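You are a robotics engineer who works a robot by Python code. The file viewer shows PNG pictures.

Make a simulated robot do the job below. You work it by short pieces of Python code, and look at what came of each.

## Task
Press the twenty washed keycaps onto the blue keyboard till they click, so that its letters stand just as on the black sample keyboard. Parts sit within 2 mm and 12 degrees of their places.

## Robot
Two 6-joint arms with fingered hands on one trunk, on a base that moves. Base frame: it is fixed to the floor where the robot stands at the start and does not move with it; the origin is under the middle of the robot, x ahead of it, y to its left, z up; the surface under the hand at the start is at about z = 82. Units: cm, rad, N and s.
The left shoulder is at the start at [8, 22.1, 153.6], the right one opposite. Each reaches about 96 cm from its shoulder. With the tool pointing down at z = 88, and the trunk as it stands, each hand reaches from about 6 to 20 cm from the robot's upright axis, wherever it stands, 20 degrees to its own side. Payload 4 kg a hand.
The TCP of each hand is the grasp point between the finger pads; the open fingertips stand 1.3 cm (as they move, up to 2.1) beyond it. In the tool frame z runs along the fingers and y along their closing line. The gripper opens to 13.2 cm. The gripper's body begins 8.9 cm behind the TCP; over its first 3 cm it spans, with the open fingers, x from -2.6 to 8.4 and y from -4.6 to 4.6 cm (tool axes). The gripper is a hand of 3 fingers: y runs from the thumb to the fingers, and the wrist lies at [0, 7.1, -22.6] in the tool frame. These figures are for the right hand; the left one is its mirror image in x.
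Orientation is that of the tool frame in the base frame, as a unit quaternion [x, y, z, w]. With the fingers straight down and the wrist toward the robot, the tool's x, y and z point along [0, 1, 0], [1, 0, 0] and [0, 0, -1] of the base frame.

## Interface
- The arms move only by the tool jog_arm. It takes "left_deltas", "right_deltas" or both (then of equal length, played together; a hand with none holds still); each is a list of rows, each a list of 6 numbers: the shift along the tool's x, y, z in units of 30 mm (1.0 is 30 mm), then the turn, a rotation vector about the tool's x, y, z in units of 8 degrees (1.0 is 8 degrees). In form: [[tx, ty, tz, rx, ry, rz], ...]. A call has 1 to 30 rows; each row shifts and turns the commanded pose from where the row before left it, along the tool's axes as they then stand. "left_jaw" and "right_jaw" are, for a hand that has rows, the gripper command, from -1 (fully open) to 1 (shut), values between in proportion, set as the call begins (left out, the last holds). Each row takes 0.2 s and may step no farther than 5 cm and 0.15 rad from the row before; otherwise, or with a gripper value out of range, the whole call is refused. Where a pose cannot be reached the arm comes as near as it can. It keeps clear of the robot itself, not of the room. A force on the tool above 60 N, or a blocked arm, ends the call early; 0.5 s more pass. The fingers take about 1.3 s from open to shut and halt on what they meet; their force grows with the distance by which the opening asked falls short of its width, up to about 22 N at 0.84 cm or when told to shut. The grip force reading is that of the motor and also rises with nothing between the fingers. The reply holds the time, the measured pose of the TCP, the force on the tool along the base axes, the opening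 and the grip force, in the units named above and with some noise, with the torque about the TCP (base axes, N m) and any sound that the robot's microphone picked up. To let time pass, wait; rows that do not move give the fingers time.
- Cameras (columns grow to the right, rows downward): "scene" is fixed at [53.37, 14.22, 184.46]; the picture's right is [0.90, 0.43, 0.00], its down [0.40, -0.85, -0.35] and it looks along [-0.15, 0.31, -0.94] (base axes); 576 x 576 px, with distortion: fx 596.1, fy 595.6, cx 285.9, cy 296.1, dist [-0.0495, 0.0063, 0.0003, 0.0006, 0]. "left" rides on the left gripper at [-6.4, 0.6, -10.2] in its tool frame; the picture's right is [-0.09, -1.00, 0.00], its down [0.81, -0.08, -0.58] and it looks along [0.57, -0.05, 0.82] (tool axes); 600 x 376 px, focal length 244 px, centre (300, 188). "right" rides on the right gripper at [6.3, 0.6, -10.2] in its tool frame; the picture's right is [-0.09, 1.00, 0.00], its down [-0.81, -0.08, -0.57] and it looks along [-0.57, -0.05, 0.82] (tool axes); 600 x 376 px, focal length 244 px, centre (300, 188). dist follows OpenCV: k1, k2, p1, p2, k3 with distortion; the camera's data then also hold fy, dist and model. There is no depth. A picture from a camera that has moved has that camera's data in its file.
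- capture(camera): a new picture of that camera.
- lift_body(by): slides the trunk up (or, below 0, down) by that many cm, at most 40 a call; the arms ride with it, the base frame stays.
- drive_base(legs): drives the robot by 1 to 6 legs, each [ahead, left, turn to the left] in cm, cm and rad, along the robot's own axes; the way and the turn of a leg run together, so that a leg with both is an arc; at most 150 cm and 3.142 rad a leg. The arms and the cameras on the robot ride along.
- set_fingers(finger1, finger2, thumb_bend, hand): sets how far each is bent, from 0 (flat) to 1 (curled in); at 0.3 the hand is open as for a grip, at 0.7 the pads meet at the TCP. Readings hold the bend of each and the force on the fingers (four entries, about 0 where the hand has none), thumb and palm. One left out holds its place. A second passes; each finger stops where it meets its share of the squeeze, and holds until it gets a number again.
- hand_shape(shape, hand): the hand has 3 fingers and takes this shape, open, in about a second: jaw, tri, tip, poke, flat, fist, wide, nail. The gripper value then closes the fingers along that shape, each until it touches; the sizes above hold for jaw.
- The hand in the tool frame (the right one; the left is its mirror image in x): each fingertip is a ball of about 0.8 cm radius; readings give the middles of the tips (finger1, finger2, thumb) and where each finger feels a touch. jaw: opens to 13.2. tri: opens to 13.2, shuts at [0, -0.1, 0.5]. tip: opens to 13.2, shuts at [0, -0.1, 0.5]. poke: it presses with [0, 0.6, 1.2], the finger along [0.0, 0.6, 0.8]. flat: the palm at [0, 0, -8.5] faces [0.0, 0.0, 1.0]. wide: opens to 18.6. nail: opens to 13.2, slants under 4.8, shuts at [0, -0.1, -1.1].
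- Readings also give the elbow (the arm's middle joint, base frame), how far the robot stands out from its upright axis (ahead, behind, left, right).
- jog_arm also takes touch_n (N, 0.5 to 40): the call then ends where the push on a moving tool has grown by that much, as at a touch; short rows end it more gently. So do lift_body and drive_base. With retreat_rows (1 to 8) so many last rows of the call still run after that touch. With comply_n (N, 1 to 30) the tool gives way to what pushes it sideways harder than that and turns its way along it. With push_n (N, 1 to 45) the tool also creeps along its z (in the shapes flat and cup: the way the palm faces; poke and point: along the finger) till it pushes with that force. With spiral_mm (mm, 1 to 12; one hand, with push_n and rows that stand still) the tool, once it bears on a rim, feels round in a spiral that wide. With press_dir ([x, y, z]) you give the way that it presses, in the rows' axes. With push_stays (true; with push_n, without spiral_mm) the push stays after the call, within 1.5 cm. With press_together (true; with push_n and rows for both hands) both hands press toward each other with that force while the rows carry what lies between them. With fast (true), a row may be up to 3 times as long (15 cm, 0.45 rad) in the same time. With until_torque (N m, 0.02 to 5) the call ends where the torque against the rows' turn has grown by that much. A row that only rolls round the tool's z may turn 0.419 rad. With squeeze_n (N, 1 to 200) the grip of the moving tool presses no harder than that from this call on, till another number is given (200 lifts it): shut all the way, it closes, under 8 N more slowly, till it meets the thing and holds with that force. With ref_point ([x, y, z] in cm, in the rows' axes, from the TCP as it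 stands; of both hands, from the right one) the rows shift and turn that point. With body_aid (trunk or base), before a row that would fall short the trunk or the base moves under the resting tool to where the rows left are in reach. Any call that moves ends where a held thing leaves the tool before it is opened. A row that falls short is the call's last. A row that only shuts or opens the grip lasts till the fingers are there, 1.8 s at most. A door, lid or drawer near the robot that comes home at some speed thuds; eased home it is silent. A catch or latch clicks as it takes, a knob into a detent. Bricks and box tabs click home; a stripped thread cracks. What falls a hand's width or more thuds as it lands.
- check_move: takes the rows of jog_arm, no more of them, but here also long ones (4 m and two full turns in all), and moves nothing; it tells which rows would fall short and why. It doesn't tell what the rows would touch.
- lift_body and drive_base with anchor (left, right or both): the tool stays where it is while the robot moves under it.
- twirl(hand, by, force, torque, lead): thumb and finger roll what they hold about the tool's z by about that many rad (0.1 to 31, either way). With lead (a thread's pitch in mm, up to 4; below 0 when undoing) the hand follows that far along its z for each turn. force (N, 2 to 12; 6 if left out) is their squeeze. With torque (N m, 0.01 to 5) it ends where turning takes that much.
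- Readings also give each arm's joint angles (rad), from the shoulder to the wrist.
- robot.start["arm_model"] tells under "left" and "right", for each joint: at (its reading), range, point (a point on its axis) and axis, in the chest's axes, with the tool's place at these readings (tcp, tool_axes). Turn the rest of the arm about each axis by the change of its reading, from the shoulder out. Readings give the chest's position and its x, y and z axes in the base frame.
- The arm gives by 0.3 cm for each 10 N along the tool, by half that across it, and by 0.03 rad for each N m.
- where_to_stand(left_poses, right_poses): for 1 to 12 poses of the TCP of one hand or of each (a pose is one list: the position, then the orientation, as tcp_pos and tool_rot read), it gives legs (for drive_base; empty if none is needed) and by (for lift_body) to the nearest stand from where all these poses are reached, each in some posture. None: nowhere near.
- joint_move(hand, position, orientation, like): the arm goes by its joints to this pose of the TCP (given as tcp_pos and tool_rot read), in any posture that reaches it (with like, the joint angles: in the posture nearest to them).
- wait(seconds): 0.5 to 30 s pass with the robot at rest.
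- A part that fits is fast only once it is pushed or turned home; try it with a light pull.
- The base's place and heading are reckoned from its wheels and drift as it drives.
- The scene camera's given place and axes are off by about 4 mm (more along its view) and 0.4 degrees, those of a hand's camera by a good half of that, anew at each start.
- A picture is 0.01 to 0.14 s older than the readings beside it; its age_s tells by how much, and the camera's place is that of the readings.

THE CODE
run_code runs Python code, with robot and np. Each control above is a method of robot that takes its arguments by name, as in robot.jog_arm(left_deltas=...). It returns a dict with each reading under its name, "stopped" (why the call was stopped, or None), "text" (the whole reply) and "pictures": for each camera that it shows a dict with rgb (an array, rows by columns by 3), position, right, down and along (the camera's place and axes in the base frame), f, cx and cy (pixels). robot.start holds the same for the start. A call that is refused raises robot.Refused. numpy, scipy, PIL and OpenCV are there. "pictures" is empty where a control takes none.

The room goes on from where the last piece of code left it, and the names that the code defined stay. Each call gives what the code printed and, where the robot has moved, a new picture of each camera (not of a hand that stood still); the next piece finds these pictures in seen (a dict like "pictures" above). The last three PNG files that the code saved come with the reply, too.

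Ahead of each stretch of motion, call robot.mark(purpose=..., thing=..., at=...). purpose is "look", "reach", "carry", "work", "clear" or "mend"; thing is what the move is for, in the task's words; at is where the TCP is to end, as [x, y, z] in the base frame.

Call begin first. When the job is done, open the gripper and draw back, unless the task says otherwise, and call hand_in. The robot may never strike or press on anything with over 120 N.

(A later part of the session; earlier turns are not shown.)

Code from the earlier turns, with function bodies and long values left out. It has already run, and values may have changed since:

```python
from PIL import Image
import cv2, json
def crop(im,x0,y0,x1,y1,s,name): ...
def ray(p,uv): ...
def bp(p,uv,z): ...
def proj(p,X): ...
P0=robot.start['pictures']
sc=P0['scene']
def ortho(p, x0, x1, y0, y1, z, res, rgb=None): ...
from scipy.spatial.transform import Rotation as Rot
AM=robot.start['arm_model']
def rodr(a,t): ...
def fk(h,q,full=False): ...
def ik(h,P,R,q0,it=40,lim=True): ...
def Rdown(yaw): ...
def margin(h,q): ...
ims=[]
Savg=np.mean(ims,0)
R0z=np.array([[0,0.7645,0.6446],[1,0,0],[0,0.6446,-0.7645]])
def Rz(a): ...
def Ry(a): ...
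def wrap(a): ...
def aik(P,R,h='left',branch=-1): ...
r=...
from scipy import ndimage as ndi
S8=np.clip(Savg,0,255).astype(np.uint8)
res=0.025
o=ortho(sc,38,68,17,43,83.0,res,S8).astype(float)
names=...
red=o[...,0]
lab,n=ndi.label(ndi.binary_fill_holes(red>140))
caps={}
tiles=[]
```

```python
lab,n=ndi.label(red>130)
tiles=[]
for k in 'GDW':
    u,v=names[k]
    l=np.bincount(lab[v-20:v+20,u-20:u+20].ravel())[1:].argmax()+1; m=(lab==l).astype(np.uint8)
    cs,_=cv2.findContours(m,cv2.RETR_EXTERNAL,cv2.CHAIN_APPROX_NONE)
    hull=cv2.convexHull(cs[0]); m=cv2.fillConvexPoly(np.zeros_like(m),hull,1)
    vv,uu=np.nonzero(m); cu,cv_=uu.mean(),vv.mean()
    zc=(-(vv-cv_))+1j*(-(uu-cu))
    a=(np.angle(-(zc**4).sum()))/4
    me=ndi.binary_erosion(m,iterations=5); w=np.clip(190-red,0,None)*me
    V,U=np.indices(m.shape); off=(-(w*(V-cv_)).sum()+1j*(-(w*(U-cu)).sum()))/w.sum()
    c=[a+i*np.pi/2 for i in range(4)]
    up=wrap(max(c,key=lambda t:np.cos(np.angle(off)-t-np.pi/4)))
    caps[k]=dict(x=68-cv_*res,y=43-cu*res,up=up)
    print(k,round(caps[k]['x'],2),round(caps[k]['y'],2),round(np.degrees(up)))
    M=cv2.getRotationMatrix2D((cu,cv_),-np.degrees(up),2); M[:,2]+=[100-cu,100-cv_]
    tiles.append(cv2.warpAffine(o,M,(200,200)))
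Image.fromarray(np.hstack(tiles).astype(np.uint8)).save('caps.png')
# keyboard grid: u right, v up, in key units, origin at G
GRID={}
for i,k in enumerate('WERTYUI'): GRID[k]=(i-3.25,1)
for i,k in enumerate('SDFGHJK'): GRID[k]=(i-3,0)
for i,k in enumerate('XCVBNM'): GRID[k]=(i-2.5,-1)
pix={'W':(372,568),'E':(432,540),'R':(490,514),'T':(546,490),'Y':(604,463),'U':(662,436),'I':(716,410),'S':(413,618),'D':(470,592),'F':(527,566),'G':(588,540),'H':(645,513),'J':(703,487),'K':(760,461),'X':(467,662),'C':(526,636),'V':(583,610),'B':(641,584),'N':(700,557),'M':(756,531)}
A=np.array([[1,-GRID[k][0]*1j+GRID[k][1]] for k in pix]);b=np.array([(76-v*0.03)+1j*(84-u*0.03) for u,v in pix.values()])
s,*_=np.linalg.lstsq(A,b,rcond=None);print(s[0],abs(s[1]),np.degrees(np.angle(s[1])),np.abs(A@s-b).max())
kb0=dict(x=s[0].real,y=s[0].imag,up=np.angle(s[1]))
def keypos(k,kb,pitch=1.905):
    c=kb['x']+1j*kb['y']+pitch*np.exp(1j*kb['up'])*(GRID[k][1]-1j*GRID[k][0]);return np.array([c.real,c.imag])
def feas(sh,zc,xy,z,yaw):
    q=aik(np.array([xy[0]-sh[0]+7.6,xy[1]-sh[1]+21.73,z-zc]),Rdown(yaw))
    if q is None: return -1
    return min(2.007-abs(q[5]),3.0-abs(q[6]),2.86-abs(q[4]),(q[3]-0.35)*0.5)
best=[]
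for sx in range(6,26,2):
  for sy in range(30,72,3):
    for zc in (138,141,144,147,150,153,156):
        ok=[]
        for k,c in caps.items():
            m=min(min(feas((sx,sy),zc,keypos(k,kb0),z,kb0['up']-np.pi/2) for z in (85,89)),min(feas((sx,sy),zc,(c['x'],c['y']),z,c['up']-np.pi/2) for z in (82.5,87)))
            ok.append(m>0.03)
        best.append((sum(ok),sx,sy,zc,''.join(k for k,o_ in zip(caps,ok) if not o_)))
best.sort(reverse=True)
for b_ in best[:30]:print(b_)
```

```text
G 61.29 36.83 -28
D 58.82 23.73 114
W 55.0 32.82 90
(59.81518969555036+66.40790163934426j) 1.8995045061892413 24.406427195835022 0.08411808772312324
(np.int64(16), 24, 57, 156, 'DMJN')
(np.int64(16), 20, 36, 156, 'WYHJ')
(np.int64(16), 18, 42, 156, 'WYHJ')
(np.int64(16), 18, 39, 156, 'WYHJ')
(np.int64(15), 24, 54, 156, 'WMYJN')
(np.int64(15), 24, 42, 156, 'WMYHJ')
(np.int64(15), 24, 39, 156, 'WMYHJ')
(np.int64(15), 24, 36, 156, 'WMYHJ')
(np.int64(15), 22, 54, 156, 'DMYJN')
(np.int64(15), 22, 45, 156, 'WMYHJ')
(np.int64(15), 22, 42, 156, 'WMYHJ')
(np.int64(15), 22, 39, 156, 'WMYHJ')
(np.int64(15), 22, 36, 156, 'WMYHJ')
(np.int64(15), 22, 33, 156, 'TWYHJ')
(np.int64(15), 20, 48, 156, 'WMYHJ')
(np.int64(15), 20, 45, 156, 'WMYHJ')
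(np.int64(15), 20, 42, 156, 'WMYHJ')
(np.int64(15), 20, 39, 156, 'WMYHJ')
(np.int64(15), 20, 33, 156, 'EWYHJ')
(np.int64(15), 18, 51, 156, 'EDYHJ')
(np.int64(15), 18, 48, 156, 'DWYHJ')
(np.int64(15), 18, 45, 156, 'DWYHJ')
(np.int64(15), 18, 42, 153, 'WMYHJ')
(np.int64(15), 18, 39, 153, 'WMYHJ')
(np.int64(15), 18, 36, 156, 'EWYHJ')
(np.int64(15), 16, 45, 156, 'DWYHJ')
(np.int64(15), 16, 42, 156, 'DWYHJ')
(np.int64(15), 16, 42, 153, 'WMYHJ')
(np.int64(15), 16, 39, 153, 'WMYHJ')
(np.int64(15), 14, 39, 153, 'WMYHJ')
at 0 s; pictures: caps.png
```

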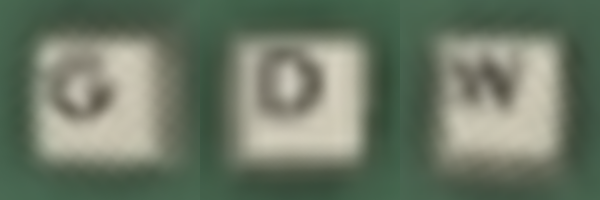

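```python
def capm(sh,zc,k,opt,zck=None):
    c=caps[k]
    a=min(feas(sh,zck or zc,keypos(k,kb0),z,kb0['up']+opt) for z in (85,88))
    b=min(feas(sh,zc,(c['x'],c['y']),z,c['up']+opt) for z in (83,86))
    return min(a,b)
OP=(-np.pi/2,-np.pi)
best=[]
for sx in range(8,24,2):
  for sy in range(28,74,3):
    for zc in (138,141,144,147,150,153.5):
        m=np.array([[capm((sx,sy),zc,k,op) for op in OP] for k in caps])
        mm=m.max(1)
        best.append((int((mm>0.04).sum()),round(float(np.sort(mm)[:3].mean()),3),sx,sy,zc,''.join(k for k,o_ in zip(caps,mm) if o_<=0.04),int((m[:,0]>0.04).sum()),int((m[:,1]>0.04).sum())))
best.sort(reverse=True)
for b_ in best[:40]:print(b_)
```

```text
(20, 0.105, 22, 28, 153.5, '', 12, 14)
(20, 0.09, 18, 34, 153.5, '', 14, 14)
(20, 0.074, 20, 34, 153.5, '', 13, 14)
(20, 0.062, 20, 37, 153.5, '', 14, 14)
(20, 0.061, 20, 28, 153.5, '', 11, 14)
(20, 0.055, 18, 31, 153.5, '', 11, 15)
(20, 0.051, 22, 37, 153.5, '', 13, 14)
(19, 0.088, 20, 31, 153.5, 'B', 11, 14)
(19, 0.078, 22, 55, 153.5, 'W', 14, 9)
(19, 0.072, 22, 31, 153.5, 'B', 12, 14)
(19, 0.054, 22, 34, 153.5, 'B', 12, 14)
(19, 0.048, 18, 37, 153.5, 'M', 15, 13)
(19, 0.041, 18, 28, 150, 'B', 10, 13)
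(19, 0.033, 18, 55, 150, 'W', 14, 7)
(19, 0.031, 16, 31, 150, 'B', 11, 14)
(19, 0.026, 20, 28, 150, 'B', 11, 13)
(19, 0.012, 16, 52, 150, 'W', 14, 6)
(19, 0.002, 14, 52, 147, 'W', 14, 6)
(19, -0.3, 20, 64, 150, 'D', 11, 13)
(19, -0.301, 20, 61, 150, 'D', 12, 11)
(18, 0.051, 20, 55, 153.5, 'DW', 13, 7)
(18, 0.049, 22, 58, 153.5, 'DW', 14, 9)
(18, 0.035, 16, 37, 153.5, 'MJ', 15, 12)
(18, 0.031, 22, 61, 150, 'WY', 13, 10)
(18, 0.031, 16, 34, 153.5, 'IU', 11, 14)
(18, 0.03, 20, 58, 150, 'WY', 14, 8)
(18, 0.024, 22, 40, 153.5, 'MJ', 15, 11)
(18, 0.024, 14, 34, 150, 'BM', 11, 13)
(18, 0.023, 16, 34, 150, 'TB', 12, 13)
(18, 0.022, 20, 52, 153.5, 'WY', 14, 5)
(18, 0.013, 20, 55, 150, 'WY', 14, 6)
(18, 0.01, 18, 31, 150, 'TB', 11, 13)
(18, 0.009, 18, 52, 153.5, 'DW', 13, 7)
(18, 0.007, 18, 52, 150, 'WY', 14, 5)
(18, 0.005, 20, 52, 150, 'WY', 14, 5)
(18, 0.005, 18, 58, 147, 'WY', 14, 8)
(18, 0.003, 16, 55, 147, 'WY', 14, 6)
(18, 0.003, 14, 28, 147, 'TB', 10, 12)
(18, 0.002, 22, 58, 150, 'WY', 14, 8)
(18, 0.002, 20, 40, 153.5, 'MJ', 15, 11)
at 0 s; pictures: none, as the robot has not moved
```

```python
for sh in [(16,54),(18,56),(20,57),(17,58)]:
    print(sh)
    for k in 'WERTYUISDFGHJKXCVBNM':
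        c=caps[k];s=k+' '
        for op in OP:
            at=np.arctan2(c['y']-sh[1],c['x']-sh[0]);kp=keypos(k,kb0);ak=np.arctan2(kp[1]-sh[1],kp[0]-sh[0])
            s+=' | %5.0f %5.0f '%(np.degrees(wrap(c['up']+op-at)),np.degrees(wrap(kb0['up']+op-ak)))
            s+=' '.join('%5.2f'%capm(sh,zc,k,op) for zc in (145,147.5,150,152,153.5))
        print(s)
```

```text
(16, 54)
W  |    28   -89 -0.22 -0.15 -0.07 -0.01  0.05 |   -62  -179 -0.12 -0.12 -0.12 -0.12 -0.12
E  |   -94   -87  0.21  0.24  0.15  0.05 -1.00 |   176  -177 -0.07 -0.07 -0.06 -0.06 -0.05
R  |  -148   -85  0.19  0.24  0.30  0.35  0.32 |   122  -175 -0.02 -0.01 -0.00  0.00  0.01
T  |    61   -82  0.06  0.13  0.20  0.12  0.01 |   -29  -172 -0.13 -0.04  0.06 -1.00 -1.00
Y  |    28   -80 -0.25 -0.18 -0.11 -0.04  0.01 |   -62  -170 -0.03  0.03  0.10  0.13  0.14
U  |   163   -78  0.13  0.19  0.25  0.30  0.27 |    73  -168  0.05  0.11  0.17  0.18  0.20
I  |   102   -76  0.12  0.17  0.24  0.29  0.25 |    12  -166 -0.23 -0.15 -0.06  0.02 -1.00
S  |   132   -89  0.20  0.26  0.32  0.36  0.38 |    42  -179 -0.20 -0.13 -0.11 -0.10 -0.10
D  |    59   -86  0.10  0.15  0.02 -1.00 -1.00 |   -31  -176 -0.05 -1.00 -1.00 -1.00 -1.00
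F  |  -136   -84  0.16  0.21  0.27  0.32  0.36 |   134  -174  0.00  0.01  0.02  0.03  0.03
G  |   -98   -81  0.14  0.19  0.25  0.30  0.27 |   172  -171  0.04  0.05  0.07  0.08  0.09
H  |    23   -79 -0.24 -0.17 -0.09 -0.02  0.04 |   -67  -169  0.04  0.10  0.14  0.15  0.16
J  |    11   -77 -0.38 -0.31 -0.24 -0.18 -0.13 |   -79  -167  0.08  0.14  0.20  0.21  0.23
K  |   106   -74  0.08  0.14  0.20  0.25  0.29 |    16  -164 -0.18 -0.09  0.01 -1.00 -1.00
X  |  -117   -87  0.18  0.23  0.29  0.28  0.24 |   153  -177 -0.08 -0.07 -0.07 -0.07 -0.06
C  |   117   -85  0.15  0.21  0.26  0.31  0.35 |    27  -175 -0.32 -0.25 -0.18 -0.13 -0.08
V  |  -113   -82  0.13  0.18  0.18  0.09 -1.00 |   157  -172  0.04  0.05  0.06  0.07  0.08
B  |    77   -80  0.11  0.16  0.22  0.27  0.31 |   -13  -170 -0.30 -0.23 -0.15 -0.08 -0.02
N  |   -43   -77 -0.22 -0.15 -0.09 -0.03  0.01 |  -133  -167  0.15  0.16  0.18  0.20  0.21
M  |   -20   -75 -0.22 -0.14 -0.05  0.02  0.03 |  -110  -165  0.20  0.22  0.24  0.26  0.27
(18, 56)
W  |    32   -88 -0.22 -0.15 -0.07 -0.01  0.05 |   -58  -178 -0.09 -0.09 -0.09 -0.08 -0.08
E  |   -91   -85  0.17  0.22  0.17  0.08 -1.00 |   179  -175 -0.11 -0.11 -0.11 -0.11 -0.11
R  |  -145   -83  0.15  0.20  0.26  0.31  0.34 |   125  -173  0.02  0.03  0.04  0.05  0.05
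T  |    64   -81  0.08  0.14  0.21  0.16  0.09 |   -26  -171 -0.15 -0.07  0.03 -1.00 -1.00
Y  |    32   -78 -0.24 -0.17 -0.10 -0.03  0.02 |   -58  -168 -0.06 -0.00  0.06  0.12  0.16
U  |   167   -76  0.09  0.14  0.20  0.24  0.26 |    77  -166  0.08  0.14  0.20  0.23  0.25
I  |   106   -74  0.07  0.13  0.19  0.24  0.28 |    16  -164 -0.24 -0.16 -0.08 -0.00  0.06
S  |   136   -87  0.17  0.22  0.28  0.33  0.36 |    46  -177 -0.18 -0.11 -0.07 -0.06 -0.06
D  |    62   -85  0.11  0.18  0.08 -1.00 -1.00 |   -28  -175 -0.06 -0.01 -1.00 -1.00 -1.00
F  |  -132   -82  0.12  0.18  0.23  0.28  0.32 |   138  -172  0.04  0.05  0.06  0.07  0.08
G  |   -95   -80  0.10  0.15  0.21  0.26  0.29 |   175  -170 -0.03 -0.03 -0.02 -0.01 -0.01
H  |    27   -77 -0.22 -0.15 -0.07 -0.00  0.05 |   -63  -167  0.01  0.07  0.14  0.19  0.22
J  |    15   -75 -0.37 -0.30 -0.23 -0.17 -0.12 |   -75  -165  0.03  0.09  0.15  0.19  0.23
K  |   109   -72  0.04  0.10  0.16  0.21  0.25 |    19  -162 -0.18 -0.09  0.01 -1.00 -1.00
X  |  -114   -86  0.14  0.20  0.25  0.30  0.26 |   156  -176 -0.04 -0.03 -0.03 -0.02 -0.02
C  |   122   -83  0.11  0.17  0.23  0.27  0.31 |    32  -173 -0.30 -0.24 -0.17 -0.11 -0.07
V  |  -110   -80  0.09  0.15  0.19  0.10 -0.03 |   160  -170  0.08  0.09  0.11  0.12  0.13
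B  |    80   -78  0.07  0.12  0.18  0.23  0.26 |   -10  -168 -0.32 -0.25 -0.17 -0.10 -0.05
N  |   -38   -75 -0.25 -0.18 -0.11 -0.06 -0.01 |  -128  -165  0.20  0.22  0.24  0.25  0.27
M  |   -17   -73 -0.24 -0.16 -0.07  0.01  0.05 |  -107  -163  0.25  0.27  0.30  0.32  0.33
(20, 57)
W  |    34   -88 -0.22 -0.15 -0.08 -0.01  0.04 |   -56  -178 -0.09 -0.08 -0.08 -0.08 -0.08
E  |   -89   -85  0.15  0.20  0.21  0.13  0.04 |  -179  -175 -0.12 -0.12 -0.12 -0.12 -0.11
R  |  -142   -83  0.12  0.18  0.23  0.28  0.32 |   128  -173  0.03  0.04  0.05  0.06  0.07
T  |    67   -80  0.08  0.14  0.21  0.22  0.16 |   -23  -170 -0.18 -0.10 -0.01  0.03 -1.00
Y  |    35   -78 -0.23 -0.16 -0.09 -0.03  0.02 |   -55  -168 -0.09 -0.03  0.04  0.09  0.13
U  |   169   -75  0.06  0.11  0.15  0.17  0.18 |    79  -165  0.10  0.16  0.22  0.26  0.27
I  |   108   -73  0.04  0.10  0.16  0.21  0.24 |    18  -163 -0.26 -0.18 -0.10 -0.03  0.03
S  |   139   -87  0.15  0.20  0.26  0.31  0.34 |    49  -177 -0.16 -0.10 -0.06 -0.06 -0.05
D  |    64   -84  0.11  0.18  0.15  0.04 -1.00 |   -26  -174 -0.10 -0.01 -1.00 -1.00 -1.00
F  |  -130   -82  0.10  0.15  0.21  0.26  0.29 |   140  -172  0.06  0.07  0.08  0.09  0.10
G  |   -92   -79  0.07  0.13  0.19  0.23  0.27 |   178  -169 -0.08 -0.08 -0.08 -0.07 -0.07
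H  |    30   -76 -0.22 -0.15 -0.07 -0.00  0.05 |   -60  -166 -0.02  0.04  0.11  0.16  0.21
J  |    19   -74 -0.36 -0.29 -0.22 -0.16 -0.12 |   -71  -164 -0.01  0.05  0.11  0.16  0.19
K  |   112   -71  0.01  0.07  0.13  0.18  0.22 |    22  -161 -0.19 -0.10 -0.01  0.03 -1.00
X  |  -111   -85  0.12  0.18  0.23  0.28  0.29 |   159  -175 -0.03 -0.02 -0.02 -0.01 -0.01
C  |   126   -83  0.09  0.15  0.21  0.25  0.29 |    36  -173 -0.29 -0.22 -0.15 -0.10 -0.06
V  |  -108   -80  0.07  0.12  0.18  0.14  0.06 |   162  -170  0.10  0.11  0.13  0.14  0.15
B  |    83   -77  0.04  0.10  0.16  0.20  0.24 |    -7  -167 -0.34 -0.27 -0.19 -0.12 -0.07
N  |   -35   -74 -0.27 -0.20 -0.13 -0.08 -0.03 |  -125  -164  0.22  0.24  0.26  0.28  0.30
M  |   -14   -72 -0.26 -0.18 -0.09 -0.02  0.04 |  -104  -162  0.28  0.30  0.33  0.35  0.36
(17, 58)
W  |    33   -85 -0.18 -0.11 -0.03  0.04  0.09 |   -57  -175 -0.03 -0.02 -0.01 -0.01 -0.00
E  |   -90   -83  0.14  0.17  0.05 -1.00 -1.00 |  -180  -173 -0.14 -0.14 -0.14 -0.14 -0.14
R  |  -144   -80  0.12  0.18  0.24  0.28  0.32 |   126  -170  0.08  0.10  0.11  0.12  0.13
T  |    66   -78  0.10  0.16  0.16  0.06 -1.00 |   -24  -168 -0.10 -0.01 -1.00 -1.00 -1.00
Y  |    33   -76 -0.21 -0.14 -0.06  0.00  0.06 |   -57  -166 -0.05  0.01  0.08  0.14  0.18
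U  |   168   -73  0.07  0.13  0.17  0.19  0.20 |    78  -163  0.11  0.17  0.23  0.28  0.32
I  |   107   -71  0.06  0.11  0.18  0.23  0.27 |    17  -161 -0.20 -0.12 -0.03  0.03 -1.00
S  |   138   -84  0.14  0.20  0.25  0.30  0.34 |    48  -174 -0.15 -0.08 -0.02  0.02  0.02
D  |    63   -82  0.12  0.08 -1.00 -1.00 -1.00 |   -27  -172 -1.00 -1.00 -1.00 -1.00 -1.00
F  |  -132   -79  0.10  0.15  0.21  0.26  0.29 |   138  -169  0.11  0.12  0.14  0.15  0.16
G  |   -93   -77  0.07  0.13  0.19  0.24  0.24 |   177  -167 -0.07 -0.07 -0.06 -0.06 -0.06
H  |    28   -74 -0.19 -0.11 -0.02  0.05  0.03 |   -62  -164  0.03  0.09  0.16  0.22  0.19
J  |    17   -72 -0.36 -0.29 -0.21 -0.15 -0.11 |   -73  -162  0.03  0.09  0.14  0.19  0.23
K  |   110   -70  0.03  0.08  0.14  0.20  0.24 |    20  -160 -0.12 -0.02 -1.00 -1.00 -1.00
X  |  -112   -83  0.11  0.17  0.22  0.24  0.19 |   158  -173  0.03  0.04  0.05  0.06  0.07
C  |   124   -80  0.09  0.14  0.20  0.25  0.28 |    34  -170 -0.28 -0.22 -0.15 -0.09 -0.05
V  |  -109   -77  0.06  0.12  0.07 -1.00 -1.00 |   161  -167  0.15  0.17  0.18  0.20  0.17
B  |    82   -75  0.04  0.10  0.16  0.21  0.24 |    -8  -165 -0.30 -0.22 -0.14 -0.07 -0.02
N  |   -37   -72 -0.24 -0.17 -0.10 -0.04  0.00 |  -127  -162  0.26  0.28  0.31  0.33  0.34
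M  |   -15   -70 -0.20 -0.11 -0.02 -1.00 -1.00 |  -105  -160  0.31  0.34  0.36  0.34  0.31
at 0 s; pictures: none, as the robot has not moved
```

```python
from scipy.spatial.transform import Slerp
ST=dict(robot.start)
def upd(r):
    for k,v in r.items():
        if k not in('pictures',): ST[k]=v
    return r
def pose(h='left'): return np.array(ST[h+'_tcp_pos'],float),Rot.from_quat(ST[h+'_tool_rot']).as_matrix()
def yawof(R): return np.arctan2(R[1,1],R[0,1])
def torows(P0,R0,poses):
    rows=[];p,R=P0,R0
    for P,Q in poses:
        rows.append(list(R.T@(P-p)/3)+list(Rot.from_matrix(R.T@Q).as_rotvec()/np.radians(8)))
        p,R=P,Q
    return [[float(x) for x in r] for r in rows]
def chest(): return np.array(ST['chest position'],float),np.array(ST['chest axes'],float).T
def qof(P,R,h='left'):
    c,A=chest(); return aik(A.T@(P-c),A.T@R,h)
def ease(n,f=0.3):
    # trapezoid speed profile, n steps -> cumulative 0..1
    t=(np.arange(n)+0.5)/n
    v=np.minimum(1,np.minimum(t,1-t)/f+0.05); return np.cumsum(v)/v.sum()
def jpath(h,P1,R1,n):
    p,R=pose(h);q0=qof(p,R,h);q1=qof(P1,R1,h);c,A=chest()
    def F(q):
        P,Q=fk(h,q);return c+A@P,A@Q
    (a,Ra),(b,Rb)=F(q0),F(q1)
    ea,eb=Rot.from_matrix(R@Ra.T).as_rotvec(),Rot.from_matrix(R1@Rb.T).as_rotvec()
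    out=[]
    for s in ease(n):
        P,Q=F(q0+(q1-q0)*s)
        out.append((P+(p-a)*(1-s)+(P1-b)*s,Rot.from_rotvec(ea*(1-s)+eb*s).as_matrix()@Q))
    return out,q1
pl,ql=jpath('left',np.array([40,42,94.]),Rdown(np.radians(-54)),22)
pr,qr=jpath('right',np.array([27,-30,93.]),Rdown(np.radians(110)),22)
print(ql,qr)
for (a,Ra),(b,Rb) in zip(pl,pr): print(a,Ra[:,2],b,Rb[:,2])
rl=torows(*pose('left'),pl);rr=torows(*pose('right'),pr)
for r_ in (rl,rr): a=np.array(r_);print(np.linalg.norm(a[:,:3],axis=1).max()*3,np.linalg.norm(a[:,3:],axis=1).max()*0.1396)
print(robot.check_move(left_deltas=rl,right_deltas=rr)['text'])
```

```text
Traceback (most recent call last):
  File "code10", line 35, in <module>
    pr,qr=jpath('right',np.array([27,-30,93.]),Rdown(np.radians(110)),22)
          ~~~~~^^^^^^^^^^^^^^^^^^^^^^^^^^^^^^^^^^^^^^^^^^^^^^^^^^^^^^^^^^
  File "code10", line 27, in jpath
    (a,Ra),(b,Rb)=F(q0),F(q1)
                  ~^^^^
  File "code10", line 26, in F
    P,Q=fk(h,q);return c+A@P,A@Q
        ~~^^^^^
  File "code3", line 15, in fk
    Ri=rodr(a,q[i]-m['at'][i])
              ~^^^
TypeError: 'NoneType' object is not subscriptable
at 0 s; pictures: none, as the robot has not moved
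```

```python
def jpath(h,P1,R1,n):
    p,R=pose(h);q0=np.array(ST[h+'_joint angles']);q1=qof(P1,R1,h);c,A=chest()
    def F(q):
        P,Q=fk(h,q);return c+A@P,A@Q
    (a,Ra),(b,Rb)=F(q0),F(q1)
    ea,eb=Rot.from_matrix(R@Ra.T).as_rotvec(),Rot.from_matrix(R1@Rb.T).as_rotvec()
    out=[]
    for s in ease(n):
        P,Q=F(q0+(q1-q0)*s)
        out.append((P+(p-a)*(1-s)+(P1-b)*s,Rot.from_rotvec(ea*(1-s)+eb*s).as_matrix()@Q))
    return out,q1
pl,ql=jpath('left',np.array([40,42,94.]),Rdown(np.radians(-54)),22)
pr,qr=jpath('right',np.array([27,-30,93.]),Rdown(np.radians(110)),22)
print(ql,qr)
for (a,Ra),(b,Rb) in zip(pl,pr): print(a,Ra[:,2],b,Rb[:,2])
rl=torows(*pose('left'),pl);rr=torows(*pose('right'),pr)
for r_ in (rl,rr): a=np.array(r_);print(np.linalg.norm(a[:,:3],axis=1).max()*3,np.linalg.norm(a[:,3:],axis=1).max()*0.1396)
print(robot.check_move(left_deltas=rl,right_deltas=rr)['text'])
```

```text
[ 0.375  0.021  0.     1.676 -0.702 -1.828 -1.456] [ 0.071 -0.579  0.     2.128 -0.658 -1.285 -1.884]
[ 25.651  73.972 102.467] [-0.001 -0.001 -1.   ] [ 60.575   6.848 102.331] [ 0.005  0.006 -1.   ]
[ 26.199  73.509 102.241] [-0.001 -0.001 -1.   ] [ 60.849   6.327 101.429] [ 0.026  0.024 -0.999]
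[ 27.026  72.779 101.897] [-0.001 -0.001 -1.   ] [ 61.204   5.494 100.086] [ 0.056  0.049 -0.997]
[ 28.108  71.764 101.442] [-0.001 -0.001 -1.   ] [61.55   4.318 98.374] [ 0.095  0.083 -0.992]
[ 29.41   70.443 100.883] [-0.001 -0.001 -1.   ] [61.758  2.767 96.386] [ 0.14   0.123 -0.983]
[ 30.884  68.794 100.233] [-0.001 -0.001 -1.   ] [61.661  0.81  94.235] [ 0.187  0.168 -0.968]
[32.424 66.863 99.531] [-0.001 -0.001 -1.   ] [61.086 -1.489 92.122] [ 0.229  0.213 -0.95 ]
[33.824 64.873 98.863] [-0.    -0.001 -1.   ] [60.024 -3.85  90.339] [ 0.26   0.253 -0.932]
[35.082 62.835 98.231] [-0.    -0.001 -1.   ] [58.492 -6.248 88.877] [ 0.279  0.286 -0.917]
[36.198 60.76  97.637] [-0.    -0.001 -1.   ] [56.518 -8.663 87.727] [ 0.286  0.312 -0.906]
[37.17  58.658 97.079] [-0.    -0.001 -1.   ] [ 54.143 -11.082  86.886] [ 0.282  0.328 -0.902]
[37.999 56.539 96.559] [-0.    -0.001 -1.   ] [ 51.412 -13.495  86.356] [ 0.268  0.334 -0.904]
[38.687 54.413 96.076] [-0.    -0.001 -1.   ] [ 48.38  -15.898  86.147] [ 0.246  0.329 -0.912]
[39.235 52.291 95.633] [-0.    -0.001 -1.   ] [ 45.101 -18.287  86.275] [ 0.216  0.31  -0.926]
[39.647 50.182 95.228] [-0.    -0.001 -1.   ] [ 41.637 -20.663  86.763] [ 0.18   0.277 -0.944]
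[39.925 48.095 94.863] [-0.    -0.001 -1.   ] [ 38.046 -23.022  87.639] [ 0.139  0.23  -0.963]
[40.063 46.277 94.574] [-0.    -0.001 -1.   ] [ 34.816 -25.089  88.763] [ 0.101  0.176 -0.979]
[40.104 44.793 94.357] [-0. -0. -1.] [ 32.129 -26.786  89.959] [ 0.067  0.123 -0.99 ]
[40.09  43.633 94.201] [-0. -0. -1.] [ 30.007 -28.118  91.089] [ 0.04   0.076 -0.996]
[40.053 42.787 94.094] [-0. -0. -1.] [ 28.45  -29.093  92.03 ] [ 0.019  0.038 -0.999]
[40.019 42.245 94.029] [-0. -0. -1.] [ 27.451 -29.718  92.688] [ 0.006  0.012 -1.   ]
[40. 42. 94.] [-0. -0. -1.] [ 27. -30.  93.] [ 0.  0. -1.]
2.568310062189661 0.05874432844166881
4.385144997427135 0.1431159648766022
every row is in reach
left fingertips at the last pose, as now bent (base frame): [[43.2, 35.1, 93.6], [45.2, 36.5, 93.6], [35.4, 47.8, 93.7]]
right fingertips at the last pose, as now bent (base frame): [[23.1, -23.6, 92.5], [25.4, -22.8, 92.5], [29.3, -37.2, 92.6]]
at 0 s; pictures: scene
```

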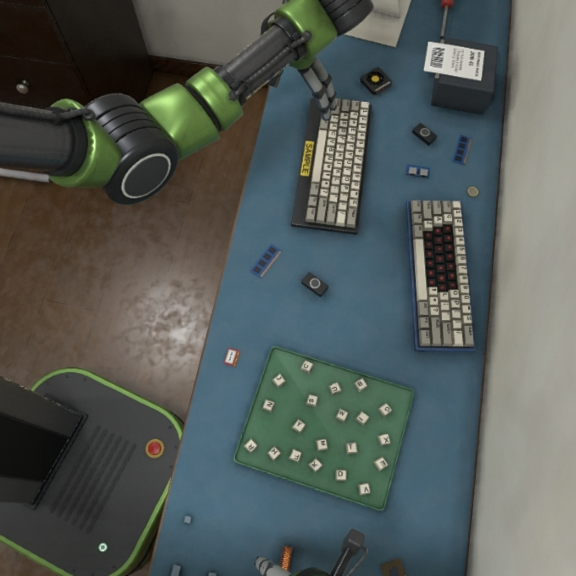

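```python
def shoulder(h):
    c,A=chest();return c+A@np.array([7.6,21.73 if h=='left' else -22.43,0])
def tilted(P,R,t,h):
    d=P-shoulder(h);a=np.arctan2(d[1],d[0])
    return rodr([np.sin(a),-np.cos(a),0],t)@R
def needtilt(P,R,h,lim=1.95):
    for t in np.arange(0,0.8,0.01):
        q=qof(P,tilted(P,R,t,h),h)
        if q is not None and abs(q[5])<lim and q[3]>0.36: return t
    return np.nan
def relyaw(P,yaw,h):
    d=P-shoulder(h);return wrap(yaw-np.arctan2(d[1],d[0]))
def cpath(h,P1,yaw1,zmid=None,vmax=4.0,wmax=0.135,P0=None,R0=None,n=None,lim=1.95,up=0.0,dn=0.0,f=0.25):
    """flowing path: optional straight rise (up cm) and straight sink (dn cm) blended with the transit at zmid"""
    if P0 is None: P0,R0=pose(h)
    P1=np.array(P1,float);y0=yawof(R0)
    sh=shoulder(h);al=lambda P:np.arctan2(P[1]-sh[1],P[0]-sh[0])
    dy=(relyaw(P1,yaw1,h)+al(P1))-(relyaw(P0,y0,h)+al(P0))
    e0=Rot.from_matrix(R0@Rdown(y0).T).as_rotvec()
    M=121;u=np.linspace(0,1,M)
    sm=lambda x:(lambda x:x*x*(3-2*x))(np.clip(x,0,1))
    a=0.12 if up else 0;b=0.88 if dn else 1
    s=sm((u-a)/(b-a))
    Ps=P0+(P1-P0)*s[:,None]
    if zmid is not None:
        Ps[:,2]=zmid+(P0[2]-zmid)*(1-np.clip(u/0.3,0,1))**2+(P1[2]-zmid)*(1-np.clip((1-u)/0.3,0,1))**2
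    Rs=[Rot.from_rotvec(e0*(1-x)).as_matrix()@Rdown(y0+dy*x) for x in s]
    t=np.array([needtilt(Ps[i],Rs[i],h,lim) for i in range(0,M,3)]);assert not np.isnan(t).any(),t
    t=np.interp(u,u[::3],t)
    if t.max()>0:
        t=ndi.uniform_filter1d(ndi.maximum_filter1d(t,13),13)*sm(s/0.06)*sm((1-s)/0.06)
    Rs=[tilted(Ps[i],Rs[i],t[i],h) for i in range(M)]
    RR=Rot.from_matrix(np.array(Rs))
    dl=np.linalg.norm(np.diff(Ps,axis=0),axis=1);da=(RR[:-1].inv()*RR[1:]).magnitude()
    zl=np.minimum(Ps[1:,2]-min(P0[2],P1[2]),3)
    cost=np.hypot(dl/(vmax*(0.45+0.55*zl/3) if zmid is not None else vmax),da/wmax)+1e-6
    cc=np.r_[0,np.cumsum(cost)]
    if n is None: n=max(2,int(np.ceil(cc[-1]))+3)
    k=np.arange(n)+0.5;v=np.minimum(1,np.minimum(k,n-k)/2.6+0.05);e=np.cumsum(v)/v.sum()
    ui=np.clip(np.interp(e*cc[-1],cc,u),0,1);sl=Slerp(u,RR)
    return [(np.array([np.interp(x,u,Ps[:,j]) for j in range(3)]),sl(x).as_matrix()) for x in ui],t.max()
pr,tm=cpath('right',[27,-30,100.],np.radians(122),lim=2.0);print(len(pr),tm)
pl,tm=cpath('left',[40,42,94.],np.radians(-54),n=len(pr),lim=1.98);print(tm)
for (a,Ra),(b,Rb) in zip(pl,pr): print(a,Ra[:,2],b,Rb[:,2],qof(b,Rb,'right'))
rl=torows(*pose('left'),pl);rr=torows(*pose('right'),pr)
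for r_ in (rl,rr): a=np.array(r_);print(np.linalg.norm(a[:,:3],axis=1).max()*3,np.linalg.norm(a[:,3:],axis=1).max()*0.1396)
print(robot.check_move(left_deltas=rl,right_deltas=rr)['text'])
```

```text
28 0.6199999999999998
0.0
[ 25.537  73.877 102.489] [-0.001 -0.001 -1.   ] [ 60.178   6.789 102.728] [ 0.014  0.009 -1.   ] [-0.455  0.938  0.     0.482  0.311 -2.033  0.484]
[ 25.893  73.093 102.281] [-0.001 -0.001 -1.   ] [ 59.856   6.433 102.702] [ 0.082  0.046 -0.996] [-0.452  0.794  0.     0.769  0.311 -2.102  0.482]
[ 26.46   71.843 101.948] [-0.001 -0.001 -1.   ] [ 59.503   6.041 102.673] [ 0.192  0.106 -0.976] [-0.449  0.653  0.     1.033  0.3   -2.106  0.453]
[ 27.028  70.593 101.615] [-0.001 -0.001 -1.   ] [ 59.186   5.689 102.647] [ 0.3    0.163 -0.94 ] [-0.446  0.54   0.     1.224  0.284 -2.065  0.412]
[ 27.595  69.342 101.282] [-0.001 -0.001 -1.   ] [ 58.824   5.288 102.617] [ 0.403  0.217 -0.889] [-0.443  0.437  0.     1.378  0.263 -1.998  0.363]
[ 28.162  68.092 100.949] [-0.001 -0.001 -1.   ] [ 57.816   4.17  102.534] [ 0.471  0.249 -0.846] [-0.441  0.344  0.     1.505  0.214 -1.96   0.283]
[ 28.729  66.842 100.616] [-0.001 -0.001 -1.   ] [ 56.284   2.472 102.408] [ 0.497  0.253 -0.83 ] [-0.44   0.272  0.     1.604  0.14  -1.97   0.181]
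[ 29.297  65.592 100.283] [-0.001 -0.001 -1.   ] [ 54.726   0.744 102.28 ] [ 0.513  0.251 -0.821] [-0.44   0.206  0.     1.688  0.062 -1.981  0.079]
[29.864 64.341 99.95 ] [-0.001 -0.001 -1.   ] [ 53.161  -0.991 102.151] [ 0.523  0.244 -0.817] [-0.441  0.146  0.     1.762 -0.018 -1.989 -0.024]
[30.431 63.091 99.617] [-0.001 -0.001 -1.   ] [ 51.599  -2.723 102.023] [ 0.529  0.235 -0.816] [-0.443  0.087  0.     1.829 -0.1   -1.992 -0.128]
[30.998 61.841 99.284] [-0.001 -0.001 -1.   ] [ 50.04   -4.452 101.895] [ 0.533  0.223 -0.816] [-0.446  0.029  0.     1.891 -0.182 -1.986 -0.23 ]
[31.566 60.591 98.951] [-0.001 -0.001 -1.   ] [ 48.487  -6.174 101.767] [ 0.534  0.21  -0.819] [-0.449 -0.029  0.     1.947 -0.262 -1.973 -0.331]
[32.133 59.34  98.618] [-0.001 -0.001 -1.   ] [ 46.944  -7.885 101.64 ] [ 0.53   0.193 -0.826] [-0.451 -0.084  0.     1.997 -0.341 -1.957 -0.43 ]
[32.7   58.09  98.285] [-0.001 -0.001 -1.   ] [ 45.418  -9.577 101.515] [ 0.518  0.173 -0.837] [-0.453 -0.134  0.     2.04  -0.416 -1.943 -0.531]
[33.267 56.84  97.952] [-0.001 -0.001 -1.   ] [ 43.913 -11.246 101.391] [ 0.5    0.15  -0.853] [-0.453 -0.18   0.     2.077 -0.487 -1.93  -0.633]
[33.834 55.589 97.619] [-0.001 -0.001 -1.   ] [ 42.435 -12.885 101.269] [ 0.473  0.126 -0.872] [-0.451 -0.221  0.     2.108 -0.552 -1.916 -0.739]
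[34.402 54.339 97.286] [-0.001 -0.001 -1.   ] [ 40.99  -14.487 101.15 ] [ 0.437  0.1   -0.894] [-0.444 -0.258  0.     2.135 -0.61  -1.904 -0.851]
[34.969 53.089 96.953] [-0. -0. -1.] [ 39.584 -16.046 101.035] [ 0.392  0.075 -0.917] [-0.433 -0.289  0.     2.157 -0.66  -1.892 -0.969]
[35.536 51.839 96.62 ] [-0. -0. -1.] [ 38.229 -17.549 100.923] [ 0.336  0.05  -0.941] [-0.414 -0.313  0.     2.174 -0.7   -1.881 -1.095]
[36.103 50.588 96.287] [-0. -0. -1.] [ 36.937 -18.981 100.817] [ 0.268  0.028 -0.963] [-0.387 -0.329  0.     2.187 -0.727 -1.871 -1.231]
[36.671 49.338 95.954] [-0. -0. -1.] [ 35.703 -20.35  100.716] [ 0.19   0.012 -0.982] [-0.351 -0.338  0.     2.196 -0.742 -1.862 -1.374]
[37.238 48.088 95.621] [-0. -0. -1.] [ 34.469 -21.718 100.614] [ 0.11   0.001 -0.994] [-0.306 -0.348  0.     2.204 -0.744 -1.845 -1.521]
[37.805 46.838 95.288] [-0. -0. -1.] [ 33.116 -23.218 100.503] [ 0.041 -0.002 -0.999] [-0.251 -0.371  0.     2.22  -0.732 -1.802 -1.666]
[38.372 45.587 94.955] [-0. -0. -1.] [ 31.597 -24.902 100.378] [ 0.001 -0.    -1.   ] [-0.184 -0.42   0.     2.252 -0.705 -1.715 -1.799]
[38.94  44.337 94.622] [-0. -0. -1.] [ 29.996 -26.678 100.246] [-0. -0. -1.] [-0.105 -0.496  0.     2.294 -0.67  -1.579 -1.915]
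[39.507 43.087 94.289] [-0. -0. -1.] [ 28.393 -28.455 100.115] [-0. -0. -1.] [ 0.    -0.569  0.     2.33  -0.618 -1.426 -2.054]
[39.863 42.303 94.081] [-0. -0. -1.] [ 27.388 -29.569 100.032] [-0. -0. -1.] [ 0.084 -0.611  0.     2.348 -0.571 -1.325 -2.163]
[40. 42. 94.] [-0.  0. -1.] [ 27. -30. 100.] [-0. -0. -1.] [ 0.12  -0.626  0.     2.354 -0.548 -1.285 -2.211]
1.4127343080854464 0.03661078977113258
2.3966451480939357 0.12915105251052897
right hand would fall short: row 1, 2, 3, 4, 5, 6, 7, 8, 9, 10, 11, 12, 13, 14, 15, 16, 17, 18, 19, 20, 21, 22, 23, 24, 25, 26 (row 1: joint 5 at its end (1 is at the shoulder); short by 0.4 cm and 0.017 rad; another posture of the arm reaches the last pose; with body_aid the robot looks for a place from which the rows are in reach)
left fingertips at the last pose, as now bent (base frame): [[43.2, 35.1, 93.7], [45.1, 36.5, 93.7], [35.4, 47.9, 93.8]]
right fingertips at the last pose, as now bent (base frame): [[21.8, -24.5, 99.5], [23.8, -23.2, 99.5], [30.7, -36.5, 99.6]]
at 0 s; pictures: scene
```

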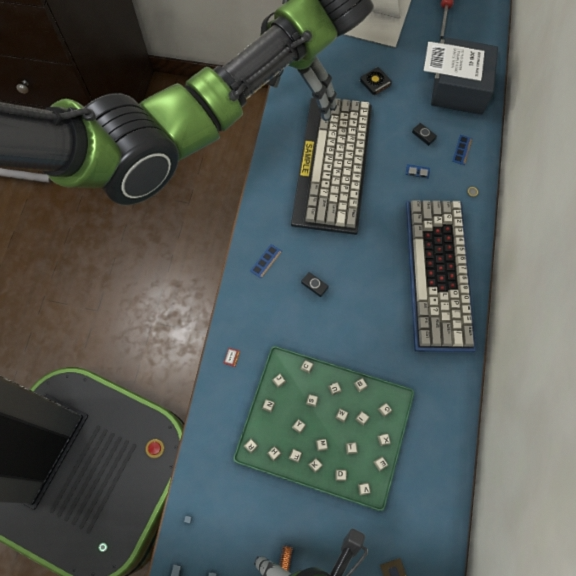

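```python
def Fk(h,q):
    c,A=chest();P,Q,ax,pt=fk(h,q,True);return c+A@P,A@Q,ax@A.T,c+pt@A.T
def solvepos(h,P,q):
    q=np.array(q,float)
    for i in range(30):
        p,R,ax,pt=Fk(h,q);e=P-p
        if np.linalg.norm(e)<1e-3:break
        J=np.array([np.cross(ax[i],p-pt[i]) for i in (0,1,3)]).T
        d=np.linalg.solve(J.T@J+0.3*np.eye(3),J.T@e);q[[0,1,3]]+=d*min(1,0.2/np.abs(d).max())
    return q,R,np.linalg.norm(e)
def wpath(h,P1,R1,n):
    p,R=pose(h);q0=np.array(ST[h+'_joint angles']);q1=qof(P1,R1,h)
    a,Ra,*_=Fk(h,q0);b,Rb,*_=Fk(h,q1)
    ea,eb=Rot.from_matrix(R@Ra.T).as_rotvec(),Rot.from_matrix(R1@Rb.T).as_rotvec()
    out=[];q=q0.copy()
    for s in ease(n,0.2):
        q[4:]=(q0+(q1-q0)*s)[4:]
        q,Q,e=solvepos(h,a+(b-a)*s,q)
        out.append((p+(P1-p)*s,Rot.from_rotvec(ea*(1-s)+eb*s).as_matrix()@Q))
    return out
pr=wpath('right',np.array([27,-30,98.]),Rdown(np.radians(122)),24)
pl,tm=cpath('left',[40,42,94.],np.radians(-54),n=len(pr),lim=1.98)
for (b,Rb) in pr: print(b,Rb[:,2],qof(b,Rb,'right'))
rl=torows(*pose('left'),pl);rr=torows(*pose('right'),pr)
for r_ in (rl,rr): a=np.array(r_);print(np.linalg.norm(a[:,:3],axis=1).max()*3,np.linalg.norm(a[:,3:],axis=1).max()*0.1396)
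print(robot.check_move(left_deltas=rl,right_deltas=rr)['text'])
```

```text
[ 60.178   6.79  102.713] [-0.025 -0.006 -1.   ] None
[ 59.563   6.108 102.625] [-0.064 -0.011 -0.998] None
[ 58.595   5.034 102.488] [-0.11  -0.009 -0.994] None
[ 57.273   3.568 102.3  ] [-0.16   0.003 -0.987] None
[ 55.597   1.71  102.062] [-0.212  0.028 -0.977] [-0.398  0.875  0.     0.524  0.239 -2.273  0.204]
[ 53.9    -0.171 101.821] [-0.26   0.06  -0.964] [-0.373  0.784  0.     0.674  0.206 -2.378  0.082]
[ 52.204  -2.053 101.58 ] [-0.307  0.096 -0.947] [-0.346  0.709  0.     0.791  0.159 -2.456 -0.063]
[ 50.507  -3.934 101.339] [-0.353  0.135 -0.926] [-0.317  0.643  0.     0.886  0.099 -2.515 -0.229]
[ 48.81   -5.816 101.098] [-0.4    0.175 -0.9  ] [-0.286  0.584  0.     0.965  0.026 -2.557 -0.413]
[ 47.113  -7.697 100.857] [-0.448  0.215 -0.868] [-0.252  0.53   0.     1.03  -0.056 -2.582 -0.611]
[ 45.417  -9.579 100.616] [-0.497  0.253 -0.83 ] [-0.217  0.481  0.     1.083 -0.143 -2.593 -0.818]
[ 43.72  -11.46  100.375] [-0.545  0.288 -0.787] [-0.18   0.437  0.     1.127 -0.229 -2.59  -1.028]
[ 42.023 -13.341 100.134] [-0.594  0.318 -0.739] [-0.143  0.396  0.     1.161 -0.308 -2.574 -1.234]
[ 40.327 -15.223  99.893] [-0.643  0.341 -0.685] [-0.105  0.359  0.     1.187 -0.379 -2.548 -1.434]
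[ 38.63  -17.104  99.652] [-0.692  0.356 -0.628] [-0.068  0.325  0.     1.206 -0.438 -2.512 -1.625]
[ 36.933 -18.986  99.411] [-0.74   0.361 -0.568] [-0.032  0.294  0.     1.22  -0.488 -2.47  -1.808]
[ 35.236 -20.867  99.17 ] [-0.787  0.354 -0.505] [ 0.001  0.264  0.     1.23  -0.528 -2.422 -1.983]
[ 33.54  -22.749  98.929] [-0.834  0.334 -0.44 ] [ 0.033  0.237  0.     1.236 -0.562 -2.371 -2.153]
[ 31.843 -24.63   98.688] [-0.878  0.299 -0.375] [ 0.06   0.209  0.     1.24  -0.589 -2.318 -2.318]
[ 30.167 -26.488  98.45 ] [-0.917  0.25  -0.309] [ 0.084  0.182  0.     1.244 -0.612 -2.264 -2.48 ]
[ 28.845 -27.954  98.262] [-0.945  0.201 -0.258] [ 0.1    0.159  0.     1.248 -0.628 -2.222 -2.606]
[ 27.877 -29.028  98.125] [-0.962  0.16  -0.22 ] [ 0.111  0.142  0.     1.251 -0.639 -2.192 -2.699]
[ 27.262 -29.71   98.037] [-0.972  0.131 -0.196] [ 0.117  0.13   0.     1.253 -0.645 -2.173 -2.759]
[ 27. -30.  98.] [-0.975  0.118 -0.186] [ 0.119  0.125  0.     1.254 -0.648 -2.165 -2.784]
1.6726854147131167 0.04334738224577482
2.545011408954972 0.14560648990238226
right hand would fall short: row 5, 6, 7, 8, 9, 10, 11, 12, 13, 14, 15, 16, 17, 18, 19, 20, 21, 22, 24 (row 5: joint 3, 5 at its end (1 is at the shoulder); short by 2.5 cm and 0.087 rad; no clear posture reaches the last pose from here; it does with the base 0.0 cm ahead and 10.0 to the left; it does with the tool turned by [-0.122, -0.314, 0.401] rad about the base axes; with body_aid the robot looks for a place from which the rows are in reach)
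left fingertips at the last pose, as now bent (base frame): [[43.3, 35.1, 93.6], [45.2, 36.5, 93.6], [35.5, 47.9, 93.8]]
right fingertips at the last pose, as now bent (base frame): [[25.8, -25.0, 103.3], [26.4, -23.5, 101.5], [26.6, -36.0, 93.3]]
at 0 s; pictures: scene
```

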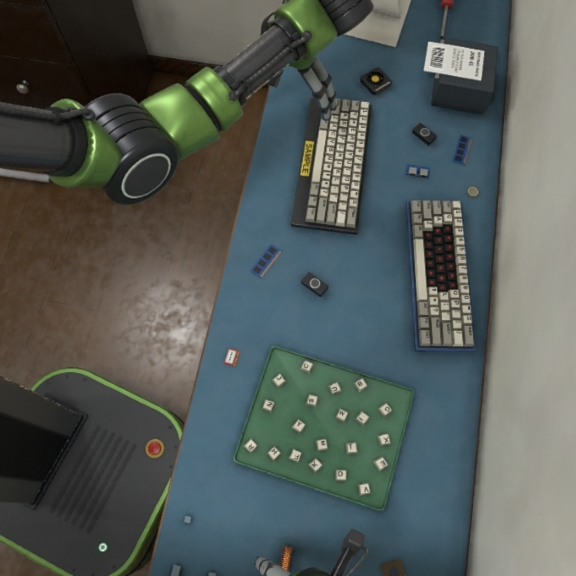

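```python
from scipy.optimize import brentq
def wpath(h,P1,R1,n):
    p,R=pose(h);q0=np.array(ST[h+'_joint angles']);q1=qof(P1,R1,h)
    a,Ra,*_=Fk(h,q0);b,Rb,*_=Fk(h,q1)
    ea,eb=Rot.from_matrix(R@Ra.T).as_rotvec(),Rot.from_matrix(R1@Rb.T).as_rotvec()
    out=[]
    for s in ease(n,0.2):
        q=q0+(q1-q0)*s;zt=(a+(b-a)*s)[2]-4*np.sin(np.pi*s)
        f=lambda d:Fk(h,q+d*np.eye(7)[3])[0][2]-zt
        d=brentq(f,-0.2,0.6);P,Q,*_=Fk(h,q+d*np.eye(7)[3])
        out.append((P+(p-a)*(1-s)+(P1-b)*s,Rot.from_rotvec(ea*(1-s)+eb*s).as_matrix()@Q))
    return out
pr=wpath('right',np.array([27,-30,98.]),Rdown(np.radians(122)),26)
pl,tm=cpath('left',[40,42,94.],np.radians(-54),n=len(pr),lim=1.98)
for (b,Rb) in pr: print(b,Rb[:,2],qof(b,Rb,'right'))
rl=torows(*pose('left'),pl);rr=torows(*pose('right'),pr)
for r_ in (rl,rr): a=np.array(r_);print(np.linalg.norm(a[:,:3],axis=1).max()*3,np.linalg.norm(a[:,3:],axis=1).max()*0.1396)
print(robot.check_move(left_deltas=rl,right_deltas=rr)['text'])
print(bp(P0['right'],[(359,163),(505,122),(335,204),(212,243)],82))
```

```text
[ 60.839   7.027 102.631] [ 0.013  0.012 -1.   ] None
[ 61.691   6.862 102.356] [ 0.05   0.041 -0.998] [-0.443  0.992  0.     0.37   0.293 -1.942  0.419]
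[ 62.842   6.496 101.927] [ 0.104  0.083 -0.991] [-0.428  0.932  0.     0.485  0.274 -1.944  0.36 ]
[ 64.085   5.823 101.348] [ 0.169  0.136 -0.976] [-0.409  0.865  0.     0.602  0.246 -1.93   0.274]
[ 65.185   4.744 100.633] [ 0.24   0.195 -0.951] [-0.384  0.789  0.     0.727  0.209 -1.906  0.163]
[65.85   3.345 99.883] [ 0.302  0.251 -0.92 ] [-0.358  0.709  0.     0.849  0.169 -1.875  0.039]
[66.017  1.777 99.178] [ 0.351  0.299 -0.887] [-0.331  0.631  0.     0.96   0.128 -1.842 -0.085]
[65.733  0.084 98.528] [ 0.387  0.341 -0.856] [-0.304  0.554  0.     1.065  0.086 -1.808 -0.21 ]
[65.042 -1.698 97.942] [ 0.413  0.377 -0.829] [-0.277  0.477  0.     1.166  0.045 -1.774 -0.335]
[63.982 -3.542 97.429] [ 0.428  0.407 -0.807] [-0.251  0.401  0.     1.262  0.003 -1.739 -0.461]
[62.589 -5.429 96.993] [ 0.435  0.431 -0.791] [-0.224  0.325  0.     1.357 -0.038 -1.703 -0.586]
[60.896 -7.346 96.641] [ 0.434  0.448 -0.782] [-0.197  0.249  0.     1.449 -0.08  -1.667 -0.712]
[58.937 -9.285 96.375] [ 0.426  0.458 -0.781] [-0.17   0.174  0.     1.539 -0.121 -1.631 -0.837]
[ 56.739 -11.238  96.195] [ 0.412  0.459 -0.787] [-0.144  0.099  0.     1.627 -0.162 -1.595 -0.963]
[ 54.331 -13.205  96.102] [ 0.394  0.453 -0.8  ] [-0.117  0.023  0.     1.713 -0.204 -1.558 -1.088]
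[ 51.736 -15.181  96.091] [ 0.371  0.437 -0.82 ] [-0.09  -0.052  0.     1.797 -0.245 -1.522 -1.214]
[ 48.973 -17.166  96.159] [ 0.343  0.411 -0.845] [-0.063 -0.127  0.     1.879 -0.286 -1.485 -1.34 ]
[ 46.057 -19.156  96.299] [ 0.31   0.375 -0.874] [-0.036 -0.202  0.     1.957 -0.327 -1.448 -1.466]
[ 43.001 -21.145  96.503] [ 0.272  0.329 -0.904] [-0.009 -0.277  0.     2.031 -0.369 -1.411 -1.591]
[ 39.809 -23.125  96.762] [ 0.228  0.273 -0.935] [ 0.018 -0.352  0.     2.1   -0.41  -1.373 -1.717]
[ 36.485 -25.082  97.066] [ 0.177  0.208 -0.962] [ 0.046 -0.428  0.     2.164 -0.45  -1.336 -1.843]
[ 33.324 -26.836  97.373] [ 0.123  0.141 -0.982] [ 0.071 -0.496  0.     2.216 -0.488 -1.301 -1.959]
[ 30.746 -28.185  97.63 ] [ 0.075  0.084 -0.994] [ 0.091 -0.551  0.     2.252 -0.517 -1.274 -2.05 ]
[ 28.806 -29.147  97.822] [ 0.037  0.041 -0.999] [ 0.106 -0.591  0.     2.276 -0.539 -1.254 -2.117]
[ 27.548 -29.746  97.946] [ 0.011  0.012 -1.   ] [ 0.116 -0.616  0.     2.29  -0.552 -1.241 -2.16 ]
[ 27. -30.  98.] [ 0.  0. -1.] [ 0.12  -0.627  0.     2.296 -0.558 -1.235 -2.178]
1.5317592315024569 0.03969530213853758
3.869574369024064 0.12721649429448462
every row is in reach
left fingertips at the last pose, as now bent (base frame): [[43.3, 35.1, 93.7], [45.2, 36.5, 93.7], [35.5, 47.9, 93.8]]
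right fingertips at the last pose, as now bent (base frame): [[21.8, -24.5, 97.4], [23.8, -23.2, 97.4], [30.7, -36.5, 97.6]]
[[ 67.942  -4.763  82.   ]
 [ 86.66   -0.334  82.   ]
 [ 64.399 -12.127  82.   ]
 [ 41.583 -19.372  82.   ]]
at 0 s; pictures: scene
```

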